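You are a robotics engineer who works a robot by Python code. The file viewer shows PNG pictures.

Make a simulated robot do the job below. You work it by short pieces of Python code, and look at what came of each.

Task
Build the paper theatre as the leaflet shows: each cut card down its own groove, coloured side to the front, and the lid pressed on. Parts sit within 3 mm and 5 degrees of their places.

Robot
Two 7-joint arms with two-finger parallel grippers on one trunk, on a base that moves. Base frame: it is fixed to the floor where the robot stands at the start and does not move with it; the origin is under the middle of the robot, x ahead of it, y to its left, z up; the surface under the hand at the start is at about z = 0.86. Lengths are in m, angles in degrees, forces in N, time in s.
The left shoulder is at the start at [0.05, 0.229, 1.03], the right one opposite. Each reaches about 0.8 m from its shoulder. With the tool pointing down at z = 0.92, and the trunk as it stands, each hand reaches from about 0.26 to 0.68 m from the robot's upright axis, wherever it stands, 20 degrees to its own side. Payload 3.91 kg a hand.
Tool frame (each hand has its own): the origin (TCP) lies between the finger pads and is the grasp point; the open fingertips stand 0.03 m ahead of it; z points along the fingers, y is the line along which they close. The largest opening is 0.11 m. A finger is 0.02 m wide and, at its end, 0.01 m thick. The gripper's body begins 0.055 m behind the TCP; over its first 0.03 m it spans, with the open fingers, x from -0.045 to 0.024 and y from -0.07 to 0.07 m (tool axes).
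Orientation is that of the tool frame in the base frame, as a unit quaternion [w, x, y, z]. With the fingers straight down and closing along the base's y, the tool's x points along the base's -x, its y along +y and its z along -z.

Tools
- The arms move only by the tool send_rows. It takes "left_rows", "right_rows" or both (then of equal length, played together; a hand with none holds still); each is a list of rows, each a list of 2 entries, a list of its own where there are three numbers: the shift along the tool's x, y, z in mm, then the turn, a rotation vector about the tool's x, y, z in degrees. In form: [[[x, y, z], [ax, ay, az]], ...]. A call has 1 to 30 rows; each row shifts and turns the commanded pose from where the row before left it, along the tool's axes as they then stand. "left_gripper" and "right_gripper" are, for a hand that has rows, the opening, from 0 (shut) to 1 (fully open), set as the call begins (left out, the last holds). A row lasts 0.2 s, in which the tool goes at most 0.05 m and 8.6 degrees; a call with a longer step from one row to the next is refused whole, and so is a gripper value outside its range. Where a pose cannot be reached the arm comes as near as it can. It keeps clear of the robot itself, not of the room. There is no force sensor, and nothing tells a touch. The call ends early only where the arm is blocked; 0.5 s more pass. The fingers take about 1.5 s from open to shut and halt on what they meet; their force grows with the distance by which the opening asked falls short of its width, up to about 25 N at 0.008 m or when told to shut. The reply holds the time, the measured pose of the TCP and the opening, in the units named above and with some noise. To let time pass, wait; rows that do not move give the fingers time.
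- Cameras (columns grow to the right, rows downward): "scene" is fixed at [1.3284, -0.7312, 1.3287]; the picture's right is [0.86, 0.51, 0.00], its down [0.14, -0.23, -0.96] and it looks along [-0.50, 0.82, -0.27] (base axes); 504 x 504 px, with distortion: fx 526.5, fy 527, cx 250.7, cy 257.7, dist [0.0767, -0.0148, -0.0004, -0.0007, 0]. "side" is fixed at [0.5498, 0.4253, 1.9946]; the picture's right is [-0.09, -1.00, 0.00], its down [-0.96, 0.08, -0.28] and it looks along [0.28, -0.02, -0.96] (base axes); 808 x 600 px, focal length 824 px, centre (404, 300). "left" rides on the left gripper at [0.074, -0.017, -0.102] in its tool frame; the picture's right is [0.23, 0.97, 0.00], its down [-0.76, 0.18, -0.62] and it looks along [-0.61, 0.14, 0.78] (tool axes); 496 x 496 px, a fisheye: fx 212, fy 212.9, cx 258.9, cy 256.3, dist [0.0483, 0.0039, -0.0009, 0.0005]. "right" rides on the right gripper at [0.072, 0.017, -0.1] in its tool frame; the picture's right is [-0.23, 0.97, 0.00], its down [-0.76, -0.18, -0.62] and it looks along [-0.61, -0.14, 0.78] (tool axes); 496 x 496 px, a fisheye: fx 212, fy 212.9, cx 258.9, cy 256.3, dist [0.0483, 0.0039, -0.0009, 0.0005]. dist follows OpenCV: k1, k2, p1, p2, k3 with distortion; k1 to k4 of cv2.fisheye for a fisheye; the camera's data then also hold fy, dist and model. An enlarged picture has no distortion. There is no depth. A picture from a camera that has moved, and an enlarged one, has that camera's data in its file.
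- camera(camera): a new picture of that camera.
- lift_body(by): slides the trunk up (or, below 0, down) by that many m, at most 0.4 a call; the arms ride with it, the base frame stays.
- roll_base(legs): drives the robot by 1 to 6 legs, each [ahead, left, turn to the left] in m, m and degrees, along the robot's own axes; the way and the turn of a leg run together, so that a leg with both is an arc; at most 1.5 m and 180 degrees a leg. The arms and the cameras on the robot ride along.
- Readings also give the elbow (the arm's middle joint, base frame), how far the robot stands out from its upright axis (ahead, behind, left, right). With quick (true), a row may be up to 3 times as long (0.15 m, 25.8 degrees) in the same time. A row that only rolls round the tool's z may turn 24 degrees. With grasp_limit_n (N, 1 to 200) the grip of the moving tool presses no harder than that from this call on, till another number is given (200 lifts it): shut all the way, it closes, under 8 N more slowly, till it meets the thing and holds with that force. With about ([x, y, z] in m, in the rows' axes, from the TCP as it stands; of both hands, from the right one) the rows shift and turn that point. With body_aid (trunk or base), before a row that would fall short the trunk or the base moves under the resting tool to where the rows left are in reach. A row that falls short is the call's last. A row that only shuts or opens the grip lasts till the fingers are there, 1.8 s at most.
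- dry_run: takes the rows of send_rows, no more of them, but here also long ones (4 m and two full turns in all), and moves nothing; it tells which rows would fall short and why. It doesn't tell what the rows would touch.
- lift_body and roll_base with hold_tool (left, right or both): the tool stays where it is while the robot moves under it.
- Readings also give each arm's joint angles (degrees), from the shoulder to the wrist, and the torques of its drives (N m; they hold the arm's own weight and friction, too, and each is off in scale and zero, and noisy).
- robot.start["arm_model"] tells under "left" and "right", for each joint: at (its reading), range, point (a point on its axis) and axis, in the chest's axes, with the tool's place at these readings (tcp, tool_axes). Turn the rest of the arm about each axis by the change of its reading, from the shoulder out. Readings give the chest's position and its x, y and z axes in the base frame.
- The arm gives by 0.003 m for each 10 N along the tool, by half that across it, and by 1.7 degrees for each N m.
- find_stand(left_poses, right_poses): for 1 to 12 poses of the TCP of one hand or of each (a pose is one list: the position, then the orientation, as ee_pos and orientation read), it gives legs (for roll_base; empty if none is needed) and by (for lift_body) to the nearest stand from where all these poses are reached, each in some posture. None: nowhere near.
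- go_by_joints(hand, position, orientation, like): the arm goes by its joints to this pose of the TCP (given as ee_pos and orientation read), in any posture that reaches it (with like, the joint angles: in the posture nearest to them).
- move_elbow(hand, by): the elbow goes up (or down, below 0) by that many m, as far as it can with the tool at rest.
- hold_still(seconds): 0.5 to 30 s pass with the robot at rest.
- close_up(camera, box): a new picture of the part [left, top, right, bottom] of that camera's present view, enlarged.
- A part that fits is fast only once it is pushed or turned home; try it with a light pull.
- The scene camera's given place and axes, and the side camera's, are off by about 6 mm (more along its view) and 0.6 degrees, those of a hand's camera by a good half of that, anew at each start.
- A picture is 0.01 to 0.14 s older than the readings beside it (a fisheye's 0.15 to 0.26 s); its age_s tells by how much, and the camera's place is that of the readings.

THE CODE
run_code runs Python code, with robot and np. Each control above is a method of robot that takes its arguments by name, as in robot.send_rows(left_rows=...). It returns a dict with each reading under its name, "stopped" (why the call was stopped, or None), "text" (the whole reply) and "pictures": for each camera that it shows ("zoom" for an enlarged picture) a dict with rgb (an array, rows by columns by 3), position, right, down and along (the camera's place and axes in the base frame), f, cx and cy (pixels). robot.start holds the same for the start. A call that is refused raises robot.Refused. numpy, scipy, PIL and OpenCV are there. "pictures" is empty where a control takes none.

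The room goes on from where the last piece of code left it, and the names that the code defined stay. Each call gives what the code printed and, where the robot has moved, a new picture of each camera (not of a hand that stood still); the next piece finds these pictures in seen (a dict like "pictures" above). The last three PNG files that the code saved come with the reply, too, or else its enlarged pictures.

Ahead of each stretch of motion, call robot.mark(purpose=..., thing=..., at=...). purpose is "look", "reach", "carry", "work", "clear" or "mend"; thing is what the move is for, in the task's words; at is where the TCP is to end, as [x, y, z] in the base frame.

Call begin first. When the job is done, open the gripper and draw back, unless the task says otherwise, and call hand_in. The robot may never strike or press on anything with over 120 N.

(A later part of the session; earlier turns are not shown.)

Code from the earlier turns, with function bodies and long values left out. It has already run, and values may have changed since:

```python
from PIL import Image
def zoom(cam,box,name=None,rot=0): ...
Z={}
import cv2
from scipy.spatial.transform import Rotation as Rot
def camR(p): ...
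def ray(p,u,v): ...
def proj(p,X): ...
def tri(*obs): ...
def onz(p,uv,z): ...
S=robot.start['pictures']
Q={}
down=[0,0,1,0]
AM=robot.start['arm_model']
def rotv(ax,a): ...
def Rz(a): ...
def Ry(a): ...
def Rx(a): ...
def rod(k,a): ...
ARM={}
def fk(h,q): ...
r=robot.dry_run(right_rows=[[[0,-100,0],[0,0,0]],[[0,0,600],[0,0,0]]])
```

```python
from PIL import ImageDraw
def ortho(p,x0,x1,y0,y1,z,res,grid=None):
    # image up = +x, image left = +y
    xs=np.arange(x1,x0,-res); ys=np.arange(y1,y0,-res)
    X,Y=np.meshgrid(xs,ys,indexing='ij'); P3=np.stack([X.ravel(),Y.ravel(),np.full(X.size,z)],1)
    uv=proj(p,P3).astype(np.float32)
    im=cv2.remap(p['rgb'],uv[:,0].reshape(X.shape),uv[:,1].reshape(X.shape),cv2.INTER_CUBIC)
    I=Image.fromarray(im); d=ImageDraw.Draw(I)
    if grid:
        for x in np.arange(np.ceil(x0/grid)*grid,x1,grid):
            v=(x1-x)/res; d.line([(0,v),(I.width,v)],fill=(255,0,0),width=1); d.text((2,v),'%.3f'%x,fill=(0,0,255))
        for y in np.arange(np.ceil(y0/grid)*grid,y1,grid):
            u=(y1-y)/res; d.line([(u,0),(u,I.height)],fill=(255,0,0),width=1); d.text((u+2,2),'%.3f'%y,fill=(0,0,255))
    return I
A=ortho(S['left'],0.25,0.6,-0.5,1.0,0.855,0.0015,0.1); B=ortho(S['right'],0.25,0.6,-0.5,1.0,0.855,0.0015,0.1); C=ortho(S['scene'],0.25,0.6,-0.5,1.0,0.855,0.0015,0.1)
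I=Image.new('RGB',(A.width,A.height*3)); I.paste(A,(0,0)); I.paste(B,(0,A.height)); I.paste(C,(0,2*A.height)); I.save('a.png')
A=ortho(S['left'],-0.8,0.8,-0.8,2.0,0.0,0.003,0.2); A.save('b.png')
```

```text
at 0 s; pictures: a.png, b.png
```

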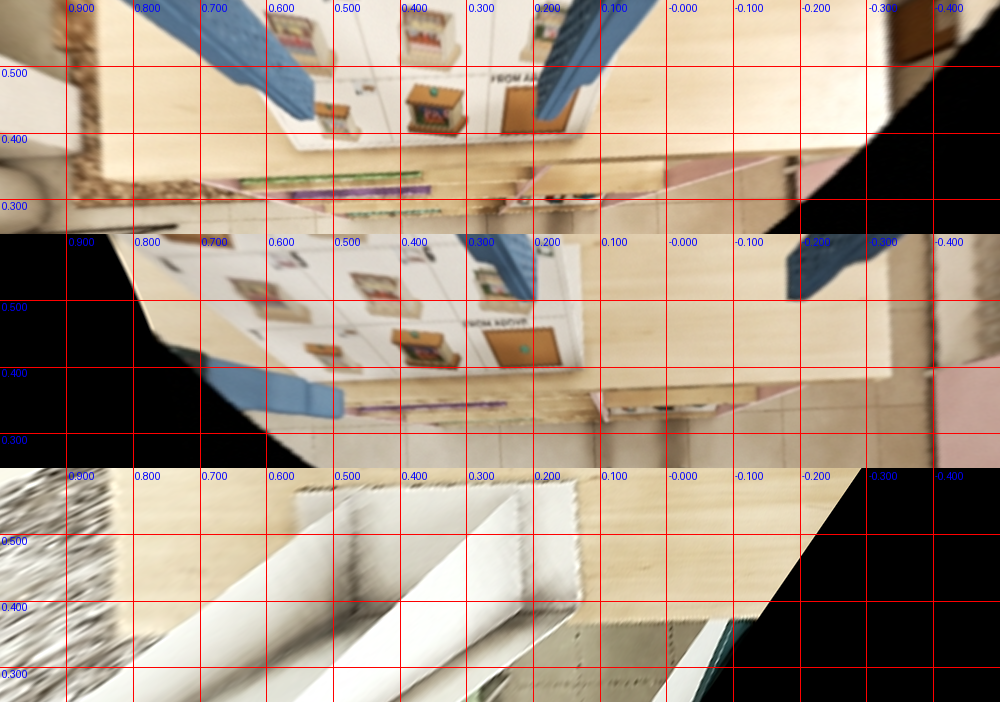

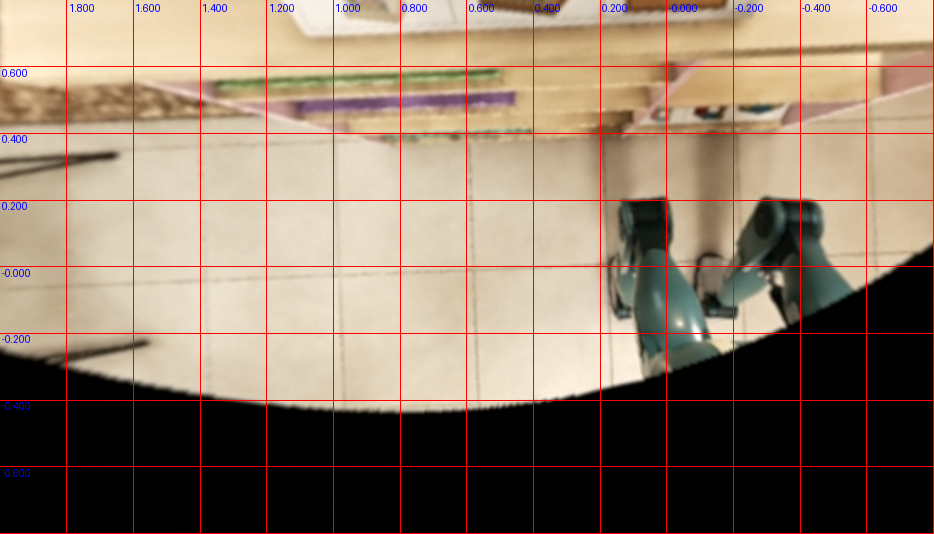

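```python
Z['gr_r']=zoom('scene',[0,105,90,195],'a.png')
Z['gr_l']=zoom('scene',[80,115,170,205],'b.png')
def q2R(q): return Rot.from_quat([q[1],q[2],q[3],q[0]]).as_matrix()
def R2q(R):
    x,y,z,w=Rot.from_matrix(R).as_quat(); return [float(w),float(x),float(y),float(z)]
for h,k in [('right','gr_r'),('left','gr_l')]:
    p=np.array(robot.start[h+'_ee_pos']); R=q2R(robot.start[h+'_orientation'])
    pts=np.array([[sx*0.01,sy*yy,0.03] for sy in (-1,1) for yy in (0.055,0.065) for sx in (-1,1)])
    print(h,proj(Z[k],pts@R.T+p).round(1).tolist())
zoom('right',[135,205,215,285],'c.png')
```

```text
right [[186.0, 386.0], [151.4, 382.7], [163.2, 388.8], [128.6, 385.4], [416.0, 357.6], [382.1, 354.8], [435.2, 355.3], [401.4, 352.5]]
left [[187.8, 414.7], [156.7, 411.4], [172.0, 417.4], [140.9, 414.1], [349.4, 386.5], [319.2, 383.6], [363.1, 384.1], [332.9, 381.3]]
at 0 s; pictures: a.png, b.png, c.png
```

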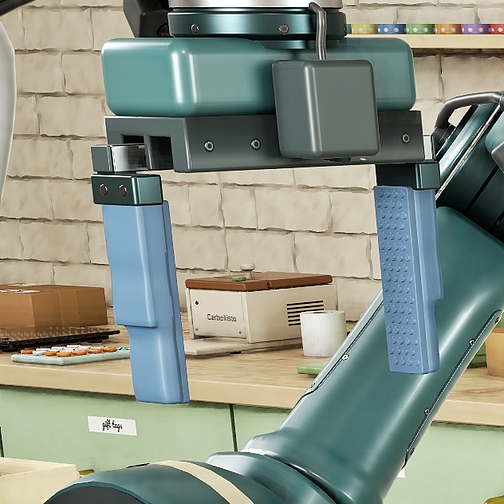

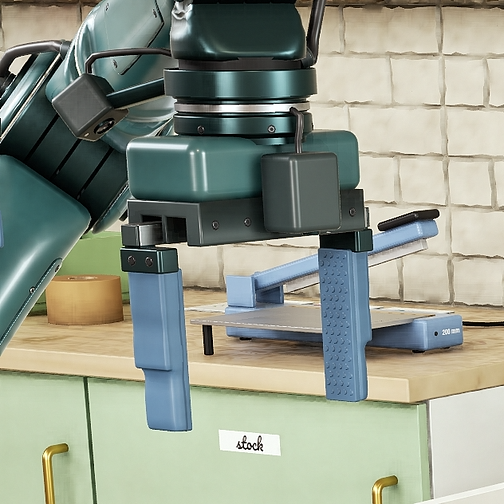

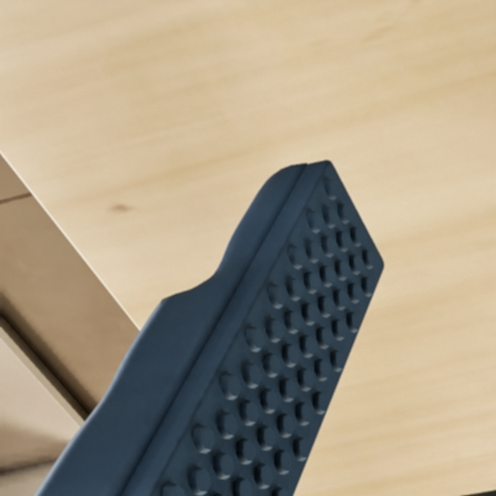

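```python
r=robot.camera(camera='right'); print(r.keys(), r['text']); print(r['pictures']['right']['position'])
def tippts(g): return np.array([[sx*0.01,sy*g/2,0.03] for sy in (-1,1) for sx in (1,-1)])
FT={}
ims=[]
for h in ['right','left']:
    p=np.array(robot.start[h+'_ee_pos']); R=q2R(robot.start[h+'_orientation'])
    W=tippts(0.11)@R.T+p
    for i in (0,1):
        pp=dict(S[h]); uv=proj(pp,W[2*i:2*i+2]).mean(0)
        z=zoom(h,[uv[0]-40,uv[1]-40,uv[0]+40,uv[1]+40]); FT[h,i]=z
        I=Image.fromarray(z['rgb']); d=ImageDraw.Draw(I)
        for u,v in proj(z,W[2*i:2*i+2]): d.ellipse([u-2,v-2,u+2,v+2],outline=(255,0,0))
        print(h,i,z['f'],proj(z,W[2*i:2*i+2]).round(1).tolist()); ims.append(I)
def tile(ims,n):
    w=max(i.width for i in ims); hh=max(i.height for i in ims); rows=(len(ims)+n-1)//n
    I=Image.new('RGB',(w*n,hh*rows))
    for k,i in enumerate(ims): I.paste(i,((k%n)*w,(k//n)*hh))
    return I
tile(ims[:2],2).save('a.png'); tile(ims[2:],2).save('b.png')
```

```text
dict_keys(['stopped', 'text', 'taken', 'pictures']) taken
[0.2777 0.0741 1.3217]
right 0 1127.7 [[236.3, 197.3], [301.7, 316.5]]
right 1 1082.3 [[222.1, 198.5], [223.1, 340.1]]
left 0 1071.5 [[273.5, 201.5], [274.0, 336.6]]
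left 1 1156.5 [[260.5, 196.1], [197.9, 314.2]]
at 0 s; pictures: a.png, b.png
```

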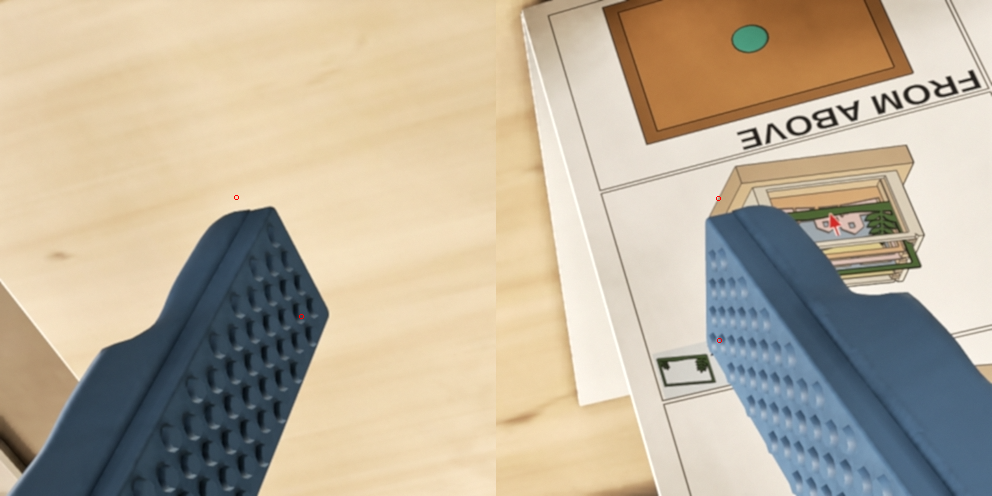

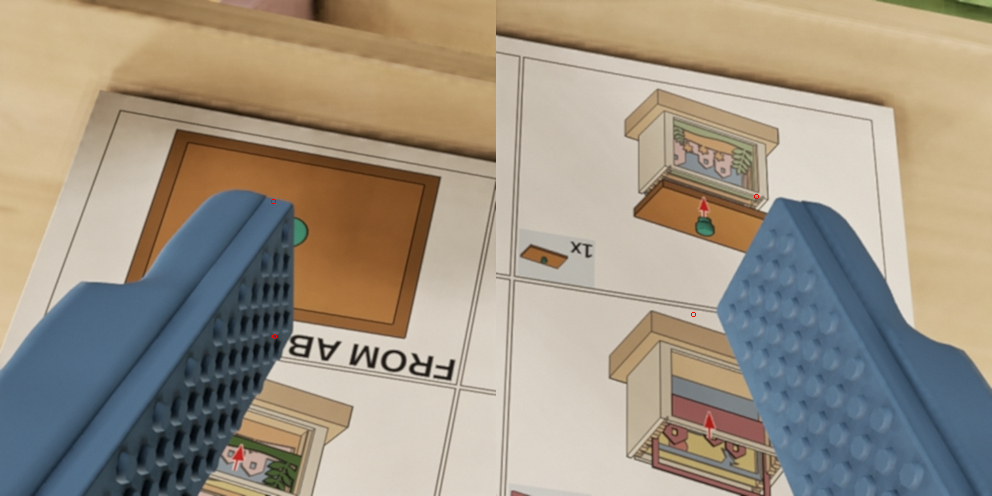

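```python
z=zoom('scene',[0,210,140,350],'a.png')
for uv in [(30,330),(25,240),(0,235),(60,283),(105,292),(25,270)]:
    print(uv,'floor',onz(S['scene'],uv,0),'z.75',onz(S['scene'],uv,0.75),'z.9',onz(S['scene'],uv,0.9))
ortho(S['right'],-0.9,0.8,-1.5,1.5,0.0,0.003,0.2).save('b.png')
ortho(S['scene'],-2.0,0.8,-0.5,3.0,0.0,0.004,0.5).save('c.png')
```

```text
(30, 330) floor [-1.4097  1.1828  0.    ] z.75 [0.1359 0.1024 0.75  ] z.9 [ 0.445  -0.1137  0.9   ]
(25, 240) floor [-3.4257  2.6591  0.    ] z.75 [-0.7422  0.7454  0.75  ] z.9 [-0.2055  0.3627  0.9   ]
(0, 235) floor [-3.8376  2.6671  0.    ] z.75 [-0.9216  0.7489  0.75  ] z.9 [-0.3384  0.3653  0.9   ]
(60, 283) floor [-1.9912  1.8929  0.    ] z.75 [-0.1174  0.4117  0.75  ] z.9 [0.2573 0.1155 0.9   ]
(105, 292) floor [-1.5344  1.9184  0.    ] z.75 [0.0815 0.4228 0.75  ] z.9 [0.4047 0.1237 0.9   ]
(25, 270) floor [-2.5198  1.9792  0.    ] z.75 [-0.3477  0.4493  0.75  ] z.9 [0.0868 0.1433 0.9   ]
at 0 s; pictures: a.png, b.png, c.png
```

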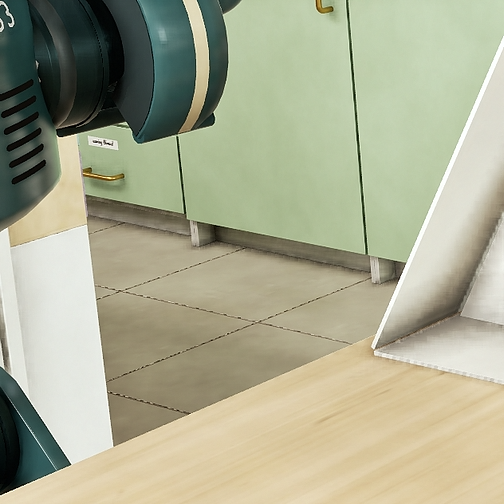

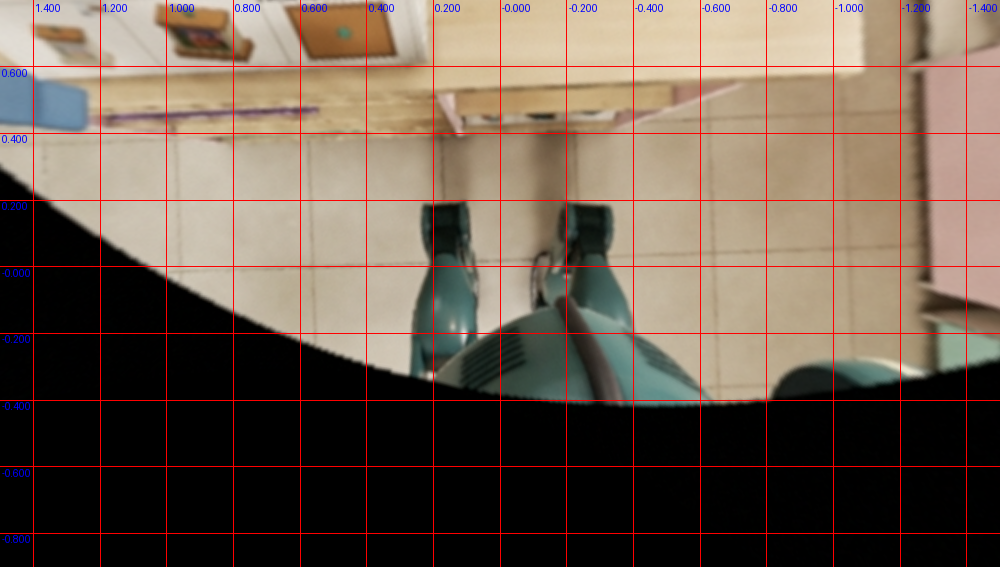

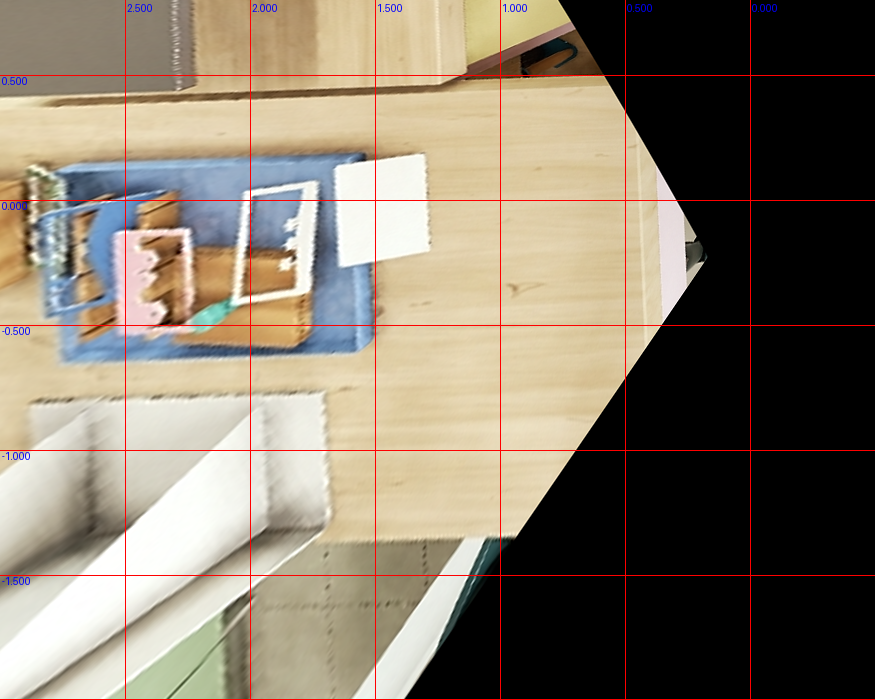

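```python
def jac(h,q):
    p,R,pts,axs=fk(h,q)
    return p,R,pts,np.vstack([np.cross(axs,p-pts).T,axs.T])
def ik_all(h,p,R,n=72):
    # analytic-ish: enumerate swivel, both shoulder and wrist branches (chest frame)
    s=1 if h=='left' else -1
    sh=np.array([0.05,s*0.229,0]); w=p-0.19*R[:,2]; d=np.linalg.norm(w-sh)
    def L(q4):
        return np.linalg.norm(np.array([0.02,0,-0.31])+Ry(-q4)@np.array([-0.02,0,-0.3]))
    if d>L(8) or d<L(144): return []
    lo,hi=8,144
    for _ in range(30):
        mid=(lo+hi)/2
        if L(mid)>d: lo=mid
        else: hi=mid
    q4=lo; w0=np.array([0.02,0,-0.31])+Ry(-q4)@np.array([-0.02,0,-0.3]); a0=w0/np.linalg.norm(w0)
    e0=np.array([0.02,0,-0.31]); b0=e0-a0*(e0@a0); b0/=np.linalg.norm(b0); F0=np.array([a0,b0,np.cross(a0,b0)]).T
    a=(w-sh)/d; up=np.array([0,0,1.]); up=up-a*(up@a); up/=np.linalg.norm(up); out=s*np.cross(up,a)
    res=[]; rng=ARM[h]['rng']; R0=np.diag([-1,1,-1.])
    for sw in np.arange(-180,180,360/n):
        b=np.cos(np.radians(sw))*up+np.sin(np.radians(sw))*out
        Rs=np.array([a,b,np.cross(a,b)]).T@F0.T
        e=Rot.from_matrix(Rs).as_euler('YXZ',degrees=True)
        Rw=(Rs@Ry(-q4)).T@R@R0.T
        g=Rot.from_matrix(Rw).as_euler('ZYZ',degrees=True)
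        wrap=lambda x:(x+180)%360-180
        for bi,ee in enumerate([e,np.array([e[0]+180,180-e[1],e[2]+180])]):
            for wi,gg in enumerate([g,np.array([g[0]+180,-g[1],g[2]+180])]):
                q=wrap(np.array([-ee[0],s*ee[1],s*ee[2],q4,s*gg[0],-gg[1],s*gg[2]]))
                mar=np.min(np.minimum(q-rng[:,0],rng[:,1]-q))
                if mar>=0: res.append((sw,bi,wi,q,mar,sh+Rs@e0))
    return res
import warnings; warnings.filterwarnings('ignore')
def tochest(st,p,R):
    Rb=Rz(st[2]); return Rb.T@(np.array(p)-np.array([st[0],st[1],st[3]])),Rb.T@R
def toworld(st,p): return (Rz(st[2])@np.array(p).T).T+np.array([st[0],st[1],st[3]])
def toolR(z,y):
    z=np.array(z,float); z/=np.linalg.norm(z); y=np.array(y,float); y=y-z*(y@z); y/=np.linalg.norm(y)
    return np.array([np.cross(y,z),y,z]).T
def show(h,st,p,R,step=15):
    pc,Rc=tochest(st,p,R); res=ik_all(h,pc,Rc,360//step)
    for sw,bi,wi,q,mar,el in res:
        print(int(sw),bi,wi,q.round(0),round(mar),toworld(st,el).round(3),round(np.linalg.norm(fk(h,q)[0]-pc),4))
print('sky pick, camera near'); show('right',(0.06,0.13,55,1.23),[0.81,0.034,0.89],toolR([0,0,-1],[0,1,0]))
print('sky pick, camera far'); show('right',(0.06,0.13,55,1.23),[0.81,0.034,0.89],toolR([0,0,-1],[0,-1,0]))
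print('insert y=+x'); show('left',(0.045,0.62,-68,1.23),[0.846,0.656,1.12],toolR([0,0,-1],[1,0,0]))
print('insert y=-x'); show('left',(0.045,0.62,-68,1.23),[0.846,0.656,1.12],toolR([0,0,-1],[-1,0,0]))
```

```text
186] 0.0001
90 0 0 [  21.   75.  -29.   57.   82.  -76. -151.] 21 [ 0.547 -0.092  1.154] 0.0002
90 0 1 [ 21.  75. -29.  57. -98.  76.  29.] 39 [ 0.547 -0.092  1.154] 0.0
105 0 0 [  13.   69.   -9.   57.   69.  -83. -152.] 20 [ 0.538 -0.087  1.121] 0.0002
105 0 1 [  13.   69.   -9.   57. -111.   83.   28.] 32 [ 0.538 -0.087  1.121] 0.0
120 0 0 [  13.   61.    5.   57.   56.  -90. -156.] 16 [ 0.53  -0.075  1.092] 0.0002
120 0 1 [  13.   61.    5.   57. -124.   90.   24.] 25 [ 0.53  -0.075  1.092] 0.0
135 0 0 [  15.   55.   16.   57.   43.  -95. -160.] 12 [ 0.523 -0.054  1.066] 0.0002
135 0 1 [  15.   55.   16.   57. -137.   95.   20.] 20 [ 0.523 -0.054  1.066] 0.0001
150 0 0 [  19.   48.   26.   57.   29. -100. -166.] 6 [ 0.518 -0.027  1.046] 0.0002
150 0 1 [  19.   48.   26.   57. -151.  100.   14.] 13 [ 0.518 -0.027  1.046] 0.0001
insert y=+x
-135 0 0 [  77.   51.   55.   47.  -50. -114. -108.] 1 [0.576 0.585 1.199] 0.0001
-135 0 1 [ 77.  51.  55.  47. 130. 114.  72.] 1 [0.576 0.585 1.199] 0.0001
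-120 0 0 [  84.   48.   63.   47.  -65. -109. -111.] 6 [0.573 0.568 1.22 ] 0.0001
-120 0 1 [ 84.  48.  63.  47. 115. 109.  69.] 6 [0.573 0.568 1.22 ] 0.0001
-105 0 0 [  92.   45.   72.   47.  -79. -103. -113.] 12 [0.569 0.558 1.244] 0.0001
-105 0 1 [ 92.  45.  72.  47. 101. 103.  67.] 12 [0.569 0.558 1.244] 0.0001
-90 0 0 [ 100.   44.   80.   47.  -93.  -97. -114.] 18 [0.566 0.555 1.271] 0.0001
-90 0 1 [100.  44.  80.  47.  87.  97.  66.] 18 [0.566 0.555 1.271] 0.0001
-75 0 0 [ 108.   43.   88.   47. -107.  -91. -113.] 24 [0.562 0.558 1.297] 0.0001
-75 0 1 [108.  43.  88.  47.  73.  91.  67.] 24 [0.562 0.558 1.297] 0.0001
-60 0 0 [ 116.   44.   96.   47. -121.  -86. -110.] 29 [0.559 0.569 1.322] 0.0001
-60 0 1 [116.  44.  96.  47.  59.  86.  70.] 29 [0.559 0.569 1.322] 0.0001
-60 1 0 [ -64.  136.  -84.   47. -121.  -86. -110.] 2 [0.559 0.569 1.322] 0.0001
-60 1 1 [-64. 136. -84.  47.  59.  86.  70.] 2 [0.559 0.569 1.322] 0.0001
-45 0 0 [ 124.   45.  104.   47. -135.  -81. -106.] 29 [0.556 0.585 1.343] 0.0001
-45 0 1 [124.  45. 104.  47.  45.  81.  74.] 34 [0.556 0.585 1.343] 0.0001
-45 1 0 [ -56.  135.  -76.   47. -135.  -81. -106.] 10 [0.556 0.585 1.343] 0.0001
-45 1 1 [-56. 135. -76.  47.  45.  81.  74.] 10 [0.556 0.585 1.343] 0.0002
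-30 0 0 [ 132.   46.  113.   47. -150.  -77. -102.] 14 [0.554 0.606 1.359] 0.0
-30 0 1 [132.  46. 113.  47.  30.  77.  78.] 34 [0.554 0.606 1.359] 0.0001
-30 1 0 [ -48.  134.  -67.   47. -150.  -77. -102.] 13 [0.554 0.606 1.359] 0.0001
-30 1 1 [-48. 134. -67.  47.  30.  77.  78.] 13 [0.554 0.606 1.359] 0.0002
-15 0 1 [140.  49. 121.  47.  15.  75.  84.] 26 [0.552 0.631 1.369] 0.0001
-15 1 1 [-40. 131. -59.  47.  15.  75.  84.] 16 [0.552 0.631 1.369] 0.0002
0 0 1 [148.  52. 129.  47.   0.  74.  90.] 18 [0.552 0.658 1.373] 0.0001
0 1 1 [-32. 128. -51.  47.   0.  74.  90.] 19 [0.552 0.658 1.373] 0.0002
15 0 1 [155.  56. 136.  47. -15.  75.  97.] 11 [0.553 0.684 1.369] 0.0001
15 1 1 [-25. 124. -44.  47. -15.  75.  97.] 23 [0.553 0.684 1.369] 0.0002
30 0 0 [162.  61. 144.  47. 150. -77. -78.] 3 [0.554 0.709 1.359] 0.0
30 0 1 [162.  61. 144.  47. -30.  77. 102.] 3 [0.554 0.709 1.359] 0.0001
30 1 0 [-18. 119. -36.  47. 150. -77. -78.] 14 [0.554 0.709 1.359] 0.0001
30 1 1 [-18. 119. -36.  47. -30.  77. 102.] 28 [0.554 0.709 1.359] 0.0002
45 1 0 [-11. 114. -28.  47. 135. -81. -73.] 29 [0.557 0.731 1.343] 0.0001
45 1 1 [-11. 114. -28.  47. -45.  81. 107.] 33 [0.557 0.731 1.343] 0.0002
60 1 0 [ -4. 109. -21.  47. 121. -86. -69.] 29 [0.56  0.747 1.322] 0.0001
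60 1 1 [ -4. 109. -21.  47. -59.  86. 111.] 29 [0.56  0.747 1.322] 0.0002
75 1 0 [  2. 103. -13.  47. 107. -91. -67.] 24 [0.563 0.757 1.297] 0.0001
75 1 1 [  2. 103. -13.  47. -73.  91. 113.] 24 [0.563 0.757 1.297] 0.0002
90 1 0 [  7.  97.  -4.  47.  93. -97. -66.] 18 [0.567 0.761 1.271] 0.0001
90 1 1 [  7.  97.  -4.  47. -87.  97. 114.] 18 [0.567 0.761 1.271] 0.0002
105 1 0 [  -4.   92.   21.   47.   79. -103.  -66.] 12 [0.571 0.757 1.244] 0.0001
105 1 1 [  -4.   92.   21.   47. -101.  103.  114.] 12 [0.571 0.757 1.244] 0.0002
120 0 0 [  33.   85.   -2.   47.   65. -109.  -68.] 6 [0.574 0.747 1.22 ] 0.0001
120 0 1 [  33.   85.   -2.   47. -115.  109.  112.] 6 [0.574 0.747 1.22 ] 0.0002
135 0 0 [  36.   80.    9.   47.   50. -114.  -71.] 1 [0.577 0.73  1.199] 0.0001
135 0 1 [  36.   80.    9.   47. -130.  114.  109.] 1 [0.577 0.73  1.199] 0.0002
insert y=-x
-135 0 0 [  77.   51.   55.   47.  -50. -114.   72.] 1 [0.576 0.585 1.199] 0.0002
-135 0 1 [  77.   51.   55.   47.  130.  114. -108.] 1 [0.576 0.585 1.199] 0.0
-120 0 0 [  84.   48.   63.   47.  -65. -109.   69.] 6 [0.573 0.568 1.22 ] 0.0002
-120 0 1 [  84.   48.   63.   47.  115.  109. -111.] 6 [0.573 0.568 1.22 ] 0.0
-105 0 0 [  92.   45.   72.   47.  -79. -103.   67.] 12 [0.569 0.558 1.244] 0.0001
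-105 0 1 [  92.   45.   72.   47.  101.  103. -113.] 12 [0.569 0.558 1.244] 0.0
-90 0 0 [100.  44.  80.  47. -93. -97.  66.] 18 [0.566 0.555 1.271] 0.0001
-90 0 1 [ 100.   44.   80.   47.   87.   97. -114.] 18 [0.566 0.555 1.271] 0.0
-75 0 0 [ 108.   43.   88.   47. -107.  -91.   67.] 24 [0.562 0.558 1.297] 0.0001
-75 0 1 [ 108.   43.   88.   47.   73.   91. -113.] 24 [0.562 0.558 1.297] 0.0
-60 0 0 [ 116.   44.   96.   47. -121.  -86.   70.] 29 [0.559 0.569 1.322] 0.0001
-60 0 1 [ 116.   44.   96.   47.   59.   86. -110.] 29 [0.559 0.569 1.322] 0.0
-60 1 0 [ -64.  136.  -84.   47. -121.  -86.   70.] 2 [0.559 0.569 1.322] 0.0001
-60 1 1 [ -64.  136.  -84.   47.   59.   86. -110.] 2 [0.559 0.569 1.322] 0.0001
-45 0 0 [ 124.   45.  104.   47. -135.  -81.   74.] 29 [0.556 0.585 1.343] 0.0001
-45 0 1 [ 124.   45.  104.   47.   45.   81. -106.] 34 [0.556 0.585 1.343] 0.0
-45 1 0 [ -56.  135.  -76.   47. -135.  -81.   74.] 10 [0.556 0.585 1.343] 0.0001
-45 1 1 [ -56.  135.  -76.   47.   45.   81. -106.] 10 [0.556 0.585 1.343] 0.0001
-30 0 0 [ 132.   46.  113.   47. -150.  -77.   78.] 14 [0.554 0.606 1.359] 0.0001
-30 0 1 [ 132.   46.  113.   47.   30.   77. -102.] 34 [0.554 0.606 1.359] 0.0001
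-30 1 0 [ -48.  134.  -67.   47. -150.  -77.   78.] 13 [0.554 0.606 1.359] 0.0001
-30 1 1 [ -48.  134.  -67.   47.   30.   77. -102.] 13 [0.554 0.606 1.359] 0.0001
-15 0 1 [140.  49. 121.  47.  15.  75. -96.] 26 [0.552 0.631 1.369] 0.0001
-15 1 1 [-40. 131. -59.  47.  15.  75. -96.] 16 [0.552 0.631 1.369] 0.0001
0 0 1 [148.  52. 129.  47.   0.  74. -90.] 18 [0.552 0.658 1.373] 0.0001
0 1 1 [-32. 128. -51.  47.   0.  74. -90.] 19 [0.552 0.658 1.373] 0.0001
15 0 1 [155.  56. 136.  47. -15.  75. -83.] 11 [0.553 0.684 1.369] 0.0001
15 1 1 [-25. 124. -44.  47. -15.  75. -83.] 23 [0.553 0.684 1.369] 0.0001
30 0 0 [162.  61. 144.  47. 150. -77. 102.] 3 [0.554 0.709 1.359] 0.0001
30 0 1 [162.  61. 144.  47. -30.  77. -78.] 3 [0.554 0.709 1.359] 0.0001
30 1 0 [-18. 119. -36.  47. 150. -77. 102.] 14 [0.554 0.709 1.359] 0.0001
30 1 1 [-18. 119. -36.  47. -30.  77. -78.] 28 [0.554 0.709 1.359] 0.0001
45 1 0 [-11. 114. -28.  47. 135. -81. 107.] 29 [0.557 0.731 1.343] 0.0001
45 1 1 [-11. 114. -28.  47. -45.  81. -73.] 33 [0.557 0.731 1.343] 0.0001
60 1 0 [ -4. 109. -21.  47. 121. -86. 111.] 29 [0.56  0.747 1.322] 0.0001
60 1 1 [ -4. 109. -21.  47. -59.  86. -69.] 29 [0.56  0.747 1.322] 0.0001
75 1 0 [  2. 103. -13.  47. 107. -91. 113.] 24 [0.563 0.757 1.297] 0.0001
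75 1 1 [  2. 103. -13.  47. -73.  91. -67.] 24 [0.563 0.757 1.297] 0.0001
90 1 0 [  7.  97.  -4.  47.  93. -97. 114.] 18 [0.567 0.761 1.271] 0.0001
90 1 1 [  7.  97.  -4.  47. -87.  97. -66.] 18 [0.567 0.761 1.271] 0.0001
105 1 0 [  -4.   92.   21.   47.   79. -103.  114.] 12 [0.571 0.757 1.244] 0.0001
105 1 1 [  -4.   92.   21.   47. -101.  103.  -66.] 12 [0.571 0.757 1.244] 0.0001
120 0 0 [  33.   85.   -2.   47.   65. -109.  112.] 6 [0.574 0.747 1.22 ] 0.0001
120 0 1 [  33.   85.   -2.   47. -115.  109.  -68.] 6 [0.574 0.747 1.22 ] 0.0001
135 0 0 [  36.   80.    9.   47.   50. -114.  109.] 1 [0.577 0.73  1.199] 0.0001
135 0 1 [  36.   80.    9.   47. -130.  114.  -71.] 1 [0.577 0.73  1.199] 0.0001
at 0 s; pictures: none, as the robot has not moved
```

```python
# leaflet board as sample points
LF=np.array([np.array([0.385,0.134,0.86])*(1-a)*(1-b)+np.array([0.367,0.556,0.86])*(1-a)*b+np.array([0.543,0.134,1.125])*a*(1-b)+np.array([0.525,0.556,1.125])*a*b for a in np.linspace(0,1,16) for b in np.linspace(0,1,30)])
def segd(P_,a,b):
    t=np.clip((P_-a)@(b-a)/((b-a)@(b-a)),0,1); return np.linalg.norm(P_-(a+t[:,None]*(b-a)),axis=1).min()
def armclear(h,st,q):
    p,R,pts,_=fk(h,q); W=toworld(st,np.vstack([pts,p,p+R@np.array([0.08,0,-0.11])]))
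    return min(segd(LF,W[1],W[3])-0.06,segd(LF,W[3],W[5])-0.055,segd(LF,W[5],W[7])-0.07,segd(LF,W[8],W[5])-0.03)
def show2(h,st,p,R,wi,lo=-60,hi=150):
    pc,Rc=tochest(st,p,R)
    for sw,bi,w_,q,mar,el in ik_all(h,pc,Rc,12):
        if w_==wi and lo<=sw<=hi and mar>3: print('  ',int(sw),bi,q.round(0),round(mar),round(armclear(h,st,q),3))
D=[0,0,-1]
print('sky'); show2('right',(0.06,0.10,52,1.24),[0.81,0.034,0.89],toolR(D,[0,-1,0]),1)
print('blue'); show2('right',(0.05,0.52,58,1.24),[0.835,0.45,0.915],toolR([0,0.17,-1],[0,1,0]),1)
print('pink'); show2('right',(0.05,0.50,50,1.24),[0.735,0.32,0.905],toolR(D,[0,-1,0]),1)
print('flower'); show2('right',(0.06,0.22,60,1.24),[0.845,0.178,0.895],toolR([0.12,0,-1],[0,1,0]),1)
print('green'); show2('right',(0.05,0.55,58,1.24),[0.835,0.465,0.90],toolR([0,-0.2,-1],[0,1,0]),1)
a=45; v=np.array([0,np.sin(np.radians(a)),np.cos(np.radians(a))]); zA=np.array([0,np.cos(np.radians(a)),-np.sin(np.radians(a))])
c=np.array([0.36,0,-0.08])
print('HO A'); show2('right',(0,0,0,2),c+[0,0,2]-0.025*zA+[0.04,0,0],toolR(zA,v),1)
print('HO B'); show2('left',(0,0,0,2),c+[0,0,2]+0.07*v,toolR(-v,zA),0)
```

```text
sky
   -60 0 [ 87.  26. 125.  53.  70.  62. -23.] 22 0.032
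   60 0 [  83.   71. -117.   53.  -70.   62.   30.] 30 0.158
   90 0 [ 44.  69. -53.  53. -98.  75.  32.] 40 0.159
   120 0 [  28.   58.  -12.   53. -124.   88.   27.] 27 0.147
   150 0 [  28.   45.   15.   53. -151.   97.   17.] 13 0.115
blue
   -60 0 [ 87.  42. 125.  44.  76.  70. 153.] 19 0.034
   60 0 [  77.   79. -110.   44.  -57.   64. -166.] 6 0.033
   90 0 [  31.   75.  -37.   44.  -86.   74. -162.] 10 -0.012
   120 0 [  21.   65.    1.   44. -113.   85. -164.] 8 -0.057
pink
   -60 0 [ 94.  27. 122.  76.  77.  58. -48.] 25 0.053
   -30 0 [111.  38. 137.  76.  46.  42. -37.] 10 0.082
   0 1 [-54. 127. -30.  76.   0.  34.  -8.] 12 0.085
   30 1 [-38. 111. -20.  76. -46.  42.  20.] 28 0.069
   60 1 [  6.  94. -40.  76. -77.  58.  31.] 53 0.029
   90 0 [ -28.   75.   19.   76. -101.   77.   32.] 38 -0.032
   120 0 [ -11.   58.   26.   76. -124.   94.   25.] 21 -0.051
   150 0 [   5.   43.   39.   76. -150.  107.   11.] 8 -0.05
flower
   -60 0 [ 88.  34. 125.  54.  74.  56. 155.] 17 0.035
   60 0 [  79.   79. -113.   54.  -74.   56. -148.] 24 0.054
   90 0 [  21.   75.  -29.   54. -101.   70. -147.] 25 0.031
   120 0 [  14.   62.    5.   54. -127.   82. -153.] 19 0.008
   150 0 [  20.   49.   27.   54. -153.   91. -164.] 8 -0.032
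green
   -60 0 [ 84.  37. 127.  41.  55.  63. 169.] 3 0.023
   60 0 [  75.   72. -109.   41.  -78.   70. -153.] 19 0.024
   90 0 [  44.   70.  -52.   41. -106.   81. -153.] 19 -0.016
   120 0 [  32.   61.  -12.   41. -134.   90. -159.] 13 -0.055
HO A
   60 0 [ 130.   37. -124.  114.  -30.   35. -138.] 23 0.769
   60 1 [ -50.  143.   56.  114.  -30.   35. -138.] 4 0.769
   90 0 [  99.   44.  -87.  114.  -64.   54. -113.] 30 0.769
   120 0 [  69.   34.  -51.  114.  -83.   78. -106.] 30 0.769
   150 0 [  52.   15.  -26.  114.  -99.  104. -106.] 11 0.769
HO B
   60 0 [ 142.   44. -129.  122.  155.  -38.   41.] 9 0.798
   60 1 [-38. 136.  51. 122. 155. -38.  41.] 9 0.798
   90 0 [105.  52. -86. 122. 122. -56.  68.] 22 0.798
   120 0 [ 71.  41. -45. 122. 103. -80.  79.] 22 0.784
   150 0 [  55.   19.  -22.  122.   90. -107.   82.] 8 0.695
at 0 s; pictures: none, as the robot has not moved
```

```python
def feas(h,p,R,bi,wi,m=10):
    r=[x for x in ik_all(h,p,R,36) if x[1]==bi and x[2]==wi and x[4]>m and -10<=x[0]<=140]
    return r
out=[]
for cx in (0.36,0.42,0.47):
  for cy in (0,0.08,0.16):
    for cz in (-0.14,-0.06):
      for a in (15,30,45):
        v=np.array([0,np.sin(np.radians(a)),np.cos(np.radians(a))]); zA=np.array([0,np.cos(np.radians(a)),-np.sin(np.radians(a))]); c=np.array([cx,cy,cz])
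        A1=feas('right',c-0.025*zA+[0.04,0,0],toolR(zA,v),0,1); A2=feas('right',c-0.025*zA+[0.04,0,0]+0.045*v,toolR(zA,-v),0,1)
        B=feas('left',c+0.07*v,toolR(-v,zA),1,0)
        f=lambda r:(int(r[0][0]),int(r[-1][0]),round(max(x[4] for x in r))) if r else None
        out.append((min(len(A1),len(A2),len(B)),cx,cy,cz,a,f(A1),f(A2),f(B)))
for o in sorted(out,key=lambda o:-o[0])[:25]: print(o)
```

```text
(3, 0.36, 0.08, -0.06, 30, (60, 140, 32), (40, 140, 35), (60, 80, 17))
(3, 0.36, 0.16, -0.14, 15, (50, 140, 39), (40, 140, 39), (60, 80, 21))
(3, 0.36, 0.16, -0.14, 30, (40, 140, 40), (30, 140, 40), (60, 80, 21))
(3, 0.36, 0.16, -0.06, 15, (40, 140, 37), (40, 140, 39), (60, 80, 21))
(3, 0.36, 0.16, -0.06, 30, (30, 140, 40), (30, 140, 40), (70, 90, 25))
(3, 0.42, 0.16, -0.06, 30, (60, 140, 41), (30, 140, 36), (60, 80, 20))
(2, 0.36, 0.08, -0.14, 30, (50, 140, 32), (40, 140, 33), (60, 70, 19))
(2, 0.36, 0.08, -0.06, 45, (40, 140, 37), (30, 140, 42), (70, 80, 20))
(2, 0.36, 0.16, -0.14, 45, (40, 140, 38), (30, 140, 32), (70, 80, 23))
(2, 0.36, 0.16, -0.06, 45, (30, 140, 37), (20, 140, 31), (80, 90, 22))
(2, 0.42, 0.08, -0.06, 30, (70, 140, 46), (40, 140, 49), (70, 80, 12))
(2, 0.42, 0.08, -0.06, 45, (40, 140, 48), (40, 140, 42), (70, 80, 11))
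(2, 0.42, 0.16, -0.14, 15, (50, 140, 38), (40, 140, 43), (60, 70, 16))
(2, 0.42, 0.16, -0.14, 30, (40, 140, 41), (40, 140, 37), (60, 70, 22))
(2, 0.42, 0.16, -0.06, 15, (40, 140, 42), (40, 140, 43), (70, 80, 15))
(2, 0.47, 0.16, -0.14, 30, (70, 140, 36), (40, 140, 33), (60, 70, 13))
(2, 0.47, 0.16, -0.06, 30, (60, 140, 37), (40, 140, 32), (70, 80, 14))
(1, 0.36, 0, -0.14, 45, (50, 140, 28), (50, 140, 31), (60, 60, 11))
(1, 0.36, 0, -0.06, 45, (50, 140, 31), (40, 140, 35), (70, 70, 15))
(1, 0.36, 0.08, -0.14, 45, (50, 140, 34), (40, 140, 38), (70, 70, 19))
(1, 0.42, 0.08, -0.14, 30, (70, 140, 46), (50, 140, 47), (70, 70, 12))
(1, 0.42, 0.08, -0.14, 45, (50, 140, 48), (40, 140, 43), (70, 70, 13))
(1, 0.42, 0.16, -0.14, 45, (40, 140, 35), (30, 140, 29), (70, 70, 13))
(1, 0.42, 0.16, -0.06, 45, (30, 140, 34), (30, 140, 28), (80, 80, 15))
(1, 0.47, 0.08, -0.06, 45, (40, 140, 43), (40, 140, 37), (70, 70, 10))
at 0 s; pictures: none, as the robot has not moved
```

```python
LOG=[]
ST={}
def upd(r):
    global last
    last=r; LOG.append({k:v for k,v in r.items() if k not in('text',)})
    return r
def brief(r=None):
    r=r or last
    print('t',r['time_s'],'stopped',r['stopped'],'base',r['robot x, y, heading'],'chest',r['chest position'])
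    for h in ('left','right'):
        print(h,r[h+'_ee_pos'],r[h+'_orientation'],'gap',r[h+'_finger_gap'],'\n   q',r[h+'_joint angles'],'elbow',r[h+'_elbow'],'tq',r[h+'_joint torques'])
def leg_to(x,y,hd,cur=None):
    cur=cur if cur is not None else last['robot x, y, heading']
    th=np.radians(hd-cur[2]); d=(Rz(cur[2]).T@np.array([x-cur[0],y-cur[1],0]))[:2]
    if abs(th)<1e-4: u=d
    else:
        V=np.array([[np.sin(th),-(1-np.cos(th))],[1-np.cos(th),np.sin(th)]])/th; u=np.linalg.solve(V,d)
    return [float(u[0]),float(u[1]),float(np.degrees(th))]
robot.mark(purpose='reach',thing='yellow sky card',at=[0.81,0.034,0.89])
r=upd(robot.lift_body(by=0.21)); brief()
L=leg_to(0.05,0.10,55,[0,0,0]); print(L)
r=upd(robot.roll_base(legs=[L])); print(r['text'])
```

```text
t 3.1 stopped None base [-0.0027, 0.0006, 0.0] chest [-0.001, -0.0006, 1.2387]
left [0.301, 0.3246, 1.3633] [0.0, 0.001, 1.0, 0.0] gap 0.1102 
   q [4.6, 131.5, 29.5, 102.1, 140.4, -106.8, 29.9] elbow [0.0537, 0.4528, 1.4492] tq [4.21, 7.56, 4.23, -4.45, 0.07, -0.06, 0.03]
right [0.3478, 0.055, 1.4303] [0.0, 0.0, 1.0, 0.0] gap 0.1101 
   q [141.3, -4.0, -88.4, 53.6, -44.0, 115.6, -110.5] elbow [0.2423, -0.1853, 1.4802] tq [9.99, 4.63, 3.33, -4.13, 0.05, 0.07, -0.02]
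[0.09409681603780866, 0.06820224600100716, 55.0]
time_s: 6.1
left_ee_pos: [-0.0348, 0.5348, 1.364]
left_orientation: [0.0, -0.456, 0.89, 0.0]
left_finger_gap: 0.1102
left_joint angles: [4.7, 131.5, 29.5, 102.1, 140.5, -106.8, 29.9]
left_joint torques: [4.04, 7.47, 3.98, -4.26, 0.02, 0.03, 0.07]
left_elbow: [-0.2865, 0.4085, 1.4507]
right_ee_pos: [0.2107, 0.4156, 1.4305]
right_orientation: [0.0, -0.455, 0.89, 0.0]
right_finger_gap: 0.1101
right_joint angles: [141.3, -4.0, -88.4, 53.7, -44.0, 115.5, -110.5]
right_joint torques: [9.4, 5.49, 3.22, -3.47, 0.04, -0.07, 0.03]
right_elbow: [0.3439, 0.1879, 1.478]
trunk travel left (down, up): [-0.458, 0.045]
robot x, y, heading: [0.0538, 0.0998, 54.1]
stands out: [0.393, 0.295, 0.528, 0.295]
chest position: [0.0527, 0.1005, 1.239]
chest axes: [[0.5859, 0.8104, 0.0001], [-0.8104, 0.5859, 0.0003], [0.0002, -0.0002, 1.0]]
at 6 s; pictures: scene, right, left, side
```

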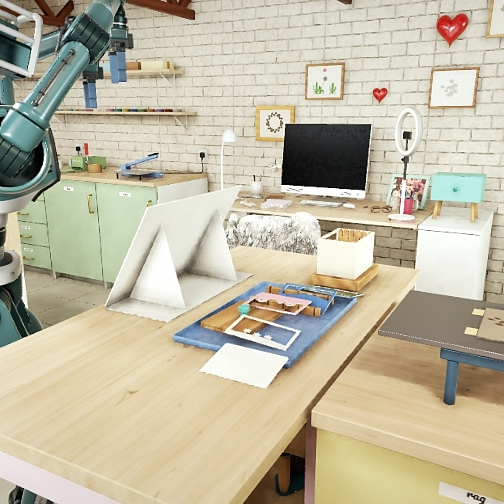

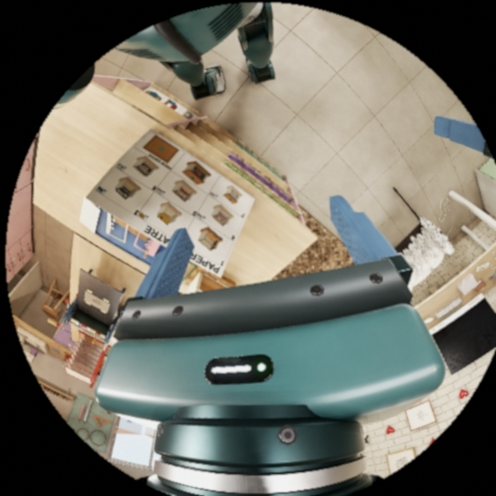

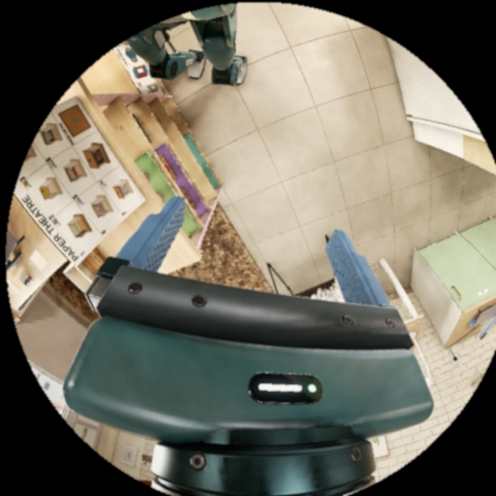

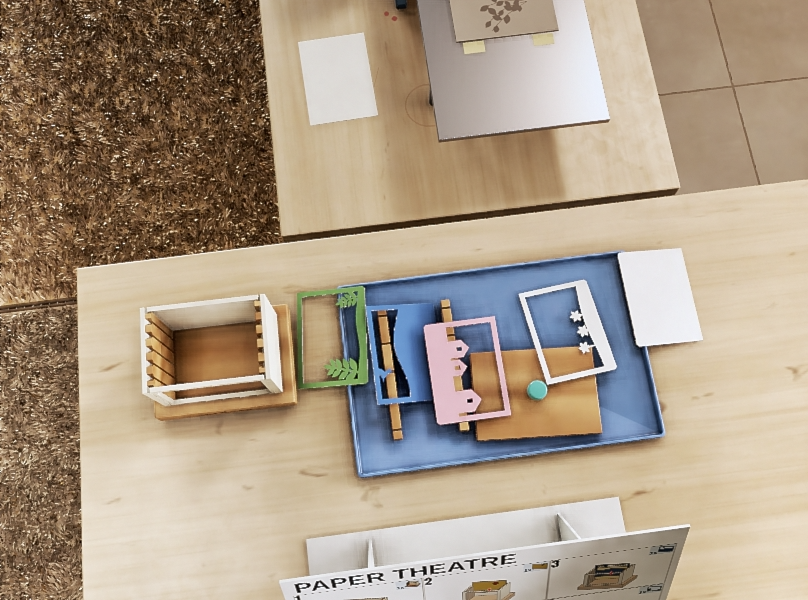

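```python
S1=dict(seen)
for uv in [(386,37),(414,140),(496,180)]: print(uv,onz(S1['left'],uv,0),onz(S1['left'],uv,0.75))
ortho(S1['left'],-1.4,0.6,-0.6,2.0,0.0,0.003,0.2).save('a.png')
for h in ('left','right'):
    p=np.array(last[h+'_ee_pos']); R=q2R(last[h+'_orientation']); c=S1[h]
    print(h,R.T@(c['position']-p), '\n',camR(c)@R)
    p=np.array(robot.start[h+'_ee_pos']); R=q2R(robot.start[h+'_orientation']); c=S[h]
    print(h,R.T@(c['position']-p), '\n',camR(c)@R)
```

```text
(386, 37) [-1.036   0.2265  0.    ] [-0.5389  0.3495  0.75  ]
(414, 140) [-1.1006  0.9741  0.    ] [-0.5704  0.7145  0.75  ]
(496, 180) [-2.1985  1.5621  0.    ] [-1.1064  1.0015  0.75  ]
left [ 0.0727 -0.0154 -0.1013] 
 [[ 0.2264  0.974  -0.0008]
 [-0.7622  0.1767 -0.6227]
 [-0.6063  0.1415  0.7824]]
left [ 0.0747 -0.0163 -0.1019] 
 [[ 0.2298  0.9731 -0.0014]
 [-0.7609  0.1789 -0.6237]
 [-0.6067  0.1444  0.7817]]
right [ 0.0712  0.0166 -0.1006] 
 [[-0.2266  0.9739 -0.0003]
 [-0.761  -0.1772 -0.6241]
 [-0.6079 -0.1413  0.7814]]
right [ 0.0703  0.0194 -0.1001] 
 [[-0.2274  0.9738  0.0008]
 [-0.7607 -0.1772 -0.6243]
 [-0.6079 -0.1426  0.7811]]
at 6 s; pictures: a.png
```

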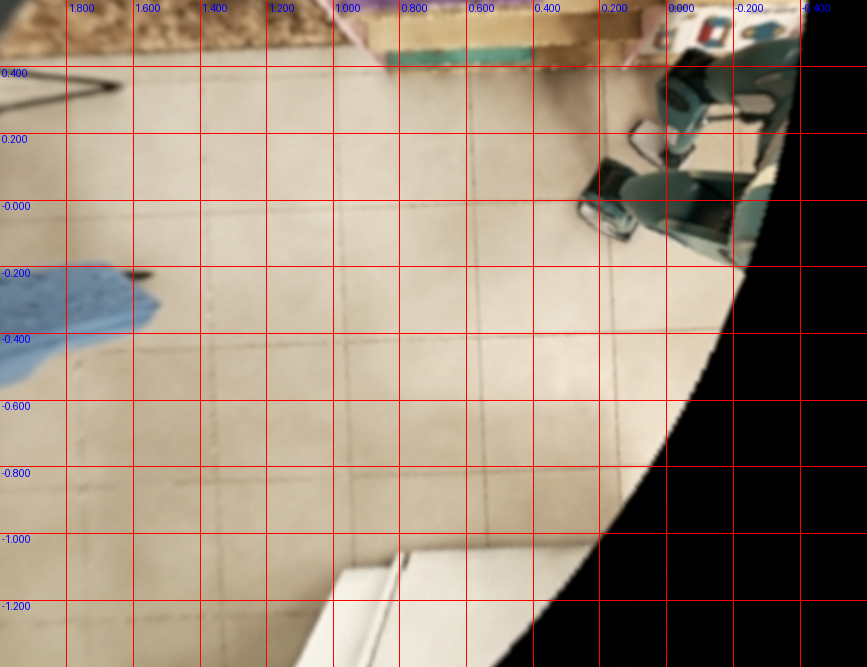

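```python
from scipy.interpolate import CubicSpline, PchipInterpolator
from scipy.spatial.transform import Slerp, RotationSpline
def meas(h,r=None):
    r=r or last; return np.array(r[h+'_ee_pos']),q2R(r[h+'_orientation'])
def ang(Ra,Rb): return np.degrees(np.linalg.norm(Rot.from_matrix(Ra.T@Rb).as_rotvec()))
def dense(keys,vmax,wmax):
    c=[0]
    for (p0,R0),(p1,R1) in zip(keys[:-1],keys[1:]): c.append(c[-1]+max(np.linalg.norm(p1-p0)/vmax,ang(R0,R1)/wmax,1e-3))
    c=np.array(c); s=np.linspace(0,c[-1],400)
    Pp=PchipInterpolator(c,np.array([k[0] for k in keys]))(s) if len(keys)>2 else keys[0][0]+np.outer(s/c[-1],keys[1][0]-keys[0][0])
    Rr=Slerp(c,Rot.from_matrix([k[1] for k in keys]))(s)
    dd=np.maximum(np.linalg.norm(np.diff(Pp,axis=0),axis=1)/vmax,np.degrees((Rr[:-1].inv()*Rr[1:]).magnitude())/wmax)+1e-9
    return Pp,Rr,np.r_[0,np.cumsum(dd)]
def profile(n,ramp=2):
    w=np.array([min(1,(i+1)/(ramp+1),(n-i)/(ramp+1)) for i in range(n)]); return np.cumsum(w)/w.sum(),w.max()/w.sum()
def nrows(keys,vmax=0.04,wmax=8.3,ramp=2):
    c=dense(keys,vmax,wmax)[2][-1]; n=1
    while profile(n,ramp)[1]*c>1: n+=1
    return n
def poses(keys,n=None,vmax=0.04,wmax=8.3,ramp=2):
    Pp,Rr,c=dense(keys,vmax,wmax); n=n or nrows(keys,vmax,wmax,ramp); s=np.clip(profile(n,ramp)[0]*c[-1],0,c[-1])
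    Ps=np.stack([np.interp(s,c,Pp[:,i]) for i in range(3)],1); Rs=Slerp(c,Rr)(s).as_matrix()
    return list(zip(Ps,Rs))
def torows(start,ps):
    p,R=start; rows=[]
    for p1,R1 in ps:
        rows.append([[round(float(x),3) for x in R.T@(p1-p)*1000],[round(float(x),4) for x in Rot.from_matrix(R.T@R1).as_rotvec(degrees=True)]]); p,R=p1,R1
    return rows
CMD={h:meas(h) for h in ('left','right')}
def plan(left=None,right=None,vmax=0.04,wmax=8.3,ramp=2,n=None):
    K={h:[CMD[h]]+[(np.array(p,float),R) for p,R in k] for h,k in (('left',left),('right',right)) if k}
    n=n or max(nrows(k,vmax,wmax,ramp) for k in K.values())
    return {h:poses(k,n,vmax,wmax,ramp) for h,k in K.items()}
def dry(pl):
    r=robot.dry_run(**{h+'_rows':torows(CMD[h],ps) for h,ps in pl.items()}); print(len(list(pl.values())[0]),'rows:',r['text']); return r
def go(pl,**kw):
    r=upd(robot.send_rows(**{h+'_rows':torows(CMD[h],ps) for h,ps in pl.items()},**kw))
    for h,ps in pl.items():
        CMD[h]=ps[-1]; p,R=meas(h)
        print(h,'meas-cmd mm',((p-CMD[h][0])*1000).round(1),'deg',Rot.from_matrix(R@CMD[h][1].T).as_rotvec(degrees=True).round(2))
    if r['stopped']: print('STOPPED',r['stopped'])
    return r
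def yawR(a): return toolR(D,[np.cos(np.radians(a)),np.sin(np.radians(a)),0])   # tool down, its y towards heading a
pl=plan(right=[([0.50,0.27,1.31],yawR(44)),([0.77,0.07,1.13],yawR(-58))])
dry(pl)
st=(0.0535,0.10,54.1,1.239)
for i in (0,5,10,15,20,len(pl['right'])-1):
    p,R=pl['right'][i]; print(i,p); show2('right',st,p,R,1,0,120)
```

```text
27 rows: every row is in reach
0 [0.2188 0.4123 1.428 ]
   0 0 [ 165.  -13. -139.   56.    0.  104. -135.] 5 0.261
   30 0 [ 154.   -5. -114.   56.  -23.  107. -120.] 8 0.261
5 [0.3304 0.3625 1.3881]
   30 0 [ 161.   11. -130.   79.  -22.   96.  -95.] 9 0.261
   60 0 [ 144.   19. -102.   79.  -41.  107.  -78.] 8 0.246
10 [0.4462 0.3015 1.3369]
   60 0 [ 154.   36. -124.   93.  -42.   99.  -54.] 16 0.16
   60 1 [-26. 144.  56.  93. -42.  99. -54.] 3 0.16
15 [0.5579 0.2333 1.2781]
   60 1 [-16. 134.  29.  97. -47.  91. -33.] 13 0.084
   90 0 [ 136.   60. -107.   97.  -65.  110.  -21.] 5 0.084
   90 1 [-44. 120.  73.  97. -65. 110. -21.] 5 0.084
20 [0.6659 0.1559 1.2088]
   60 1 [-11. 126.   8.  92. -55.  84. -12.] 21 0.079
   90 0 [ 147.   73. -131.   92.  -75.  104.   -3.] 11 0.079
   90 1 [-33. 107.  49.  92. -75. 104.  -3.] 11 0.079
26 [0.77 0.07 1.13]
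   0 0 [146.  31. 143.  74.   0.  62. -25.] 4 0.166
   30 1 [-23. 134. -19.  74. -33.  67.  -5.] 13 0.166
   60 1 [-18. 116.   1.  74. -60.  80.   8.] 31 0.166
   90 0 [ 138.   80. -132.   74.  -84.   97.   13.] 15 0.166
   90 1 [-42. 100.  48.  74. -84.  97.  13.] 18 0.166
at 6 s; pictures: scene, side
```

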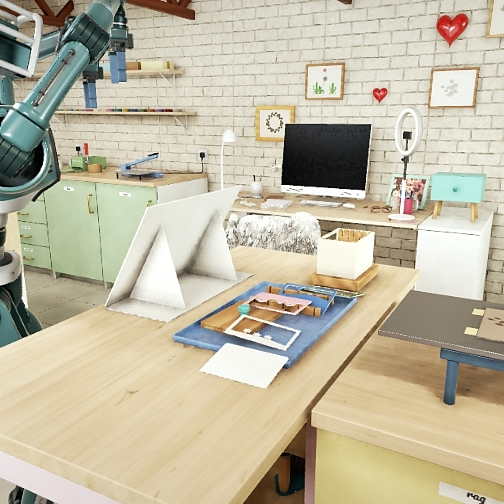

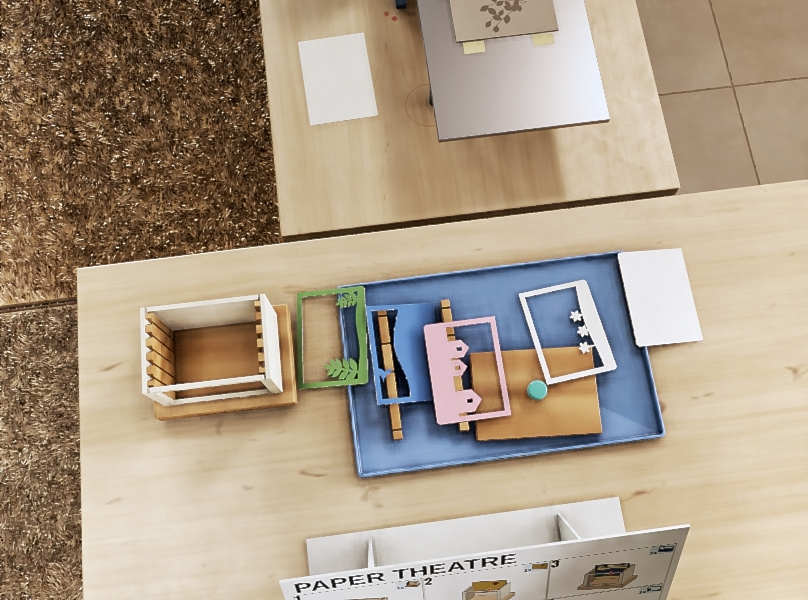

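```python
pl=plan(right=[([0.42,0.42,1.35],yawR(80)),([0.62,0.335,1.26],yawR(20)),([0.755,0.15,1.12],yawR(-52))])
r=dry(pl)
if r['text']=='every row is in reach':
    go(pl); brief()
```

```text
26 rows: every row is in reach
right meas-cmd mm [ 1.2 -0.4 -1.3] deg [-0.07  0.22 -0.19]
t 11.7 stopped None base [0.0538, 0.0999, 54.2] chest [0.0523, 0.1012, 1.2393]
left [-0.0351, 0.5351, 1.3639] [0.0, -0.456, 0.89, 0.0] gap 0.1102 
   q [4.7, 131.5, 29.5, 102.3, 140.4, -106.7, 29.9] elbow [-0.2857, 0.4064, 1.4543] tq [4.45, 6.91, 4.05, -4.12, 0.0, 0.05, 0.06]
right [0.7562, 0.1496, 1.1187] [0.0, 0.946, 0.324, -0.002] gap 0.1101 
   q [123.8, 70.9, -123.5, 72.4, -79.5, 92.2, 14.8] elbow [0.5587, -0.0771, 1.2945] tq [9.24, -7.38, 6.04, -1.37, 0.11, -0.04, -0.04]
at 12 s; pictures: scene, right, side
```

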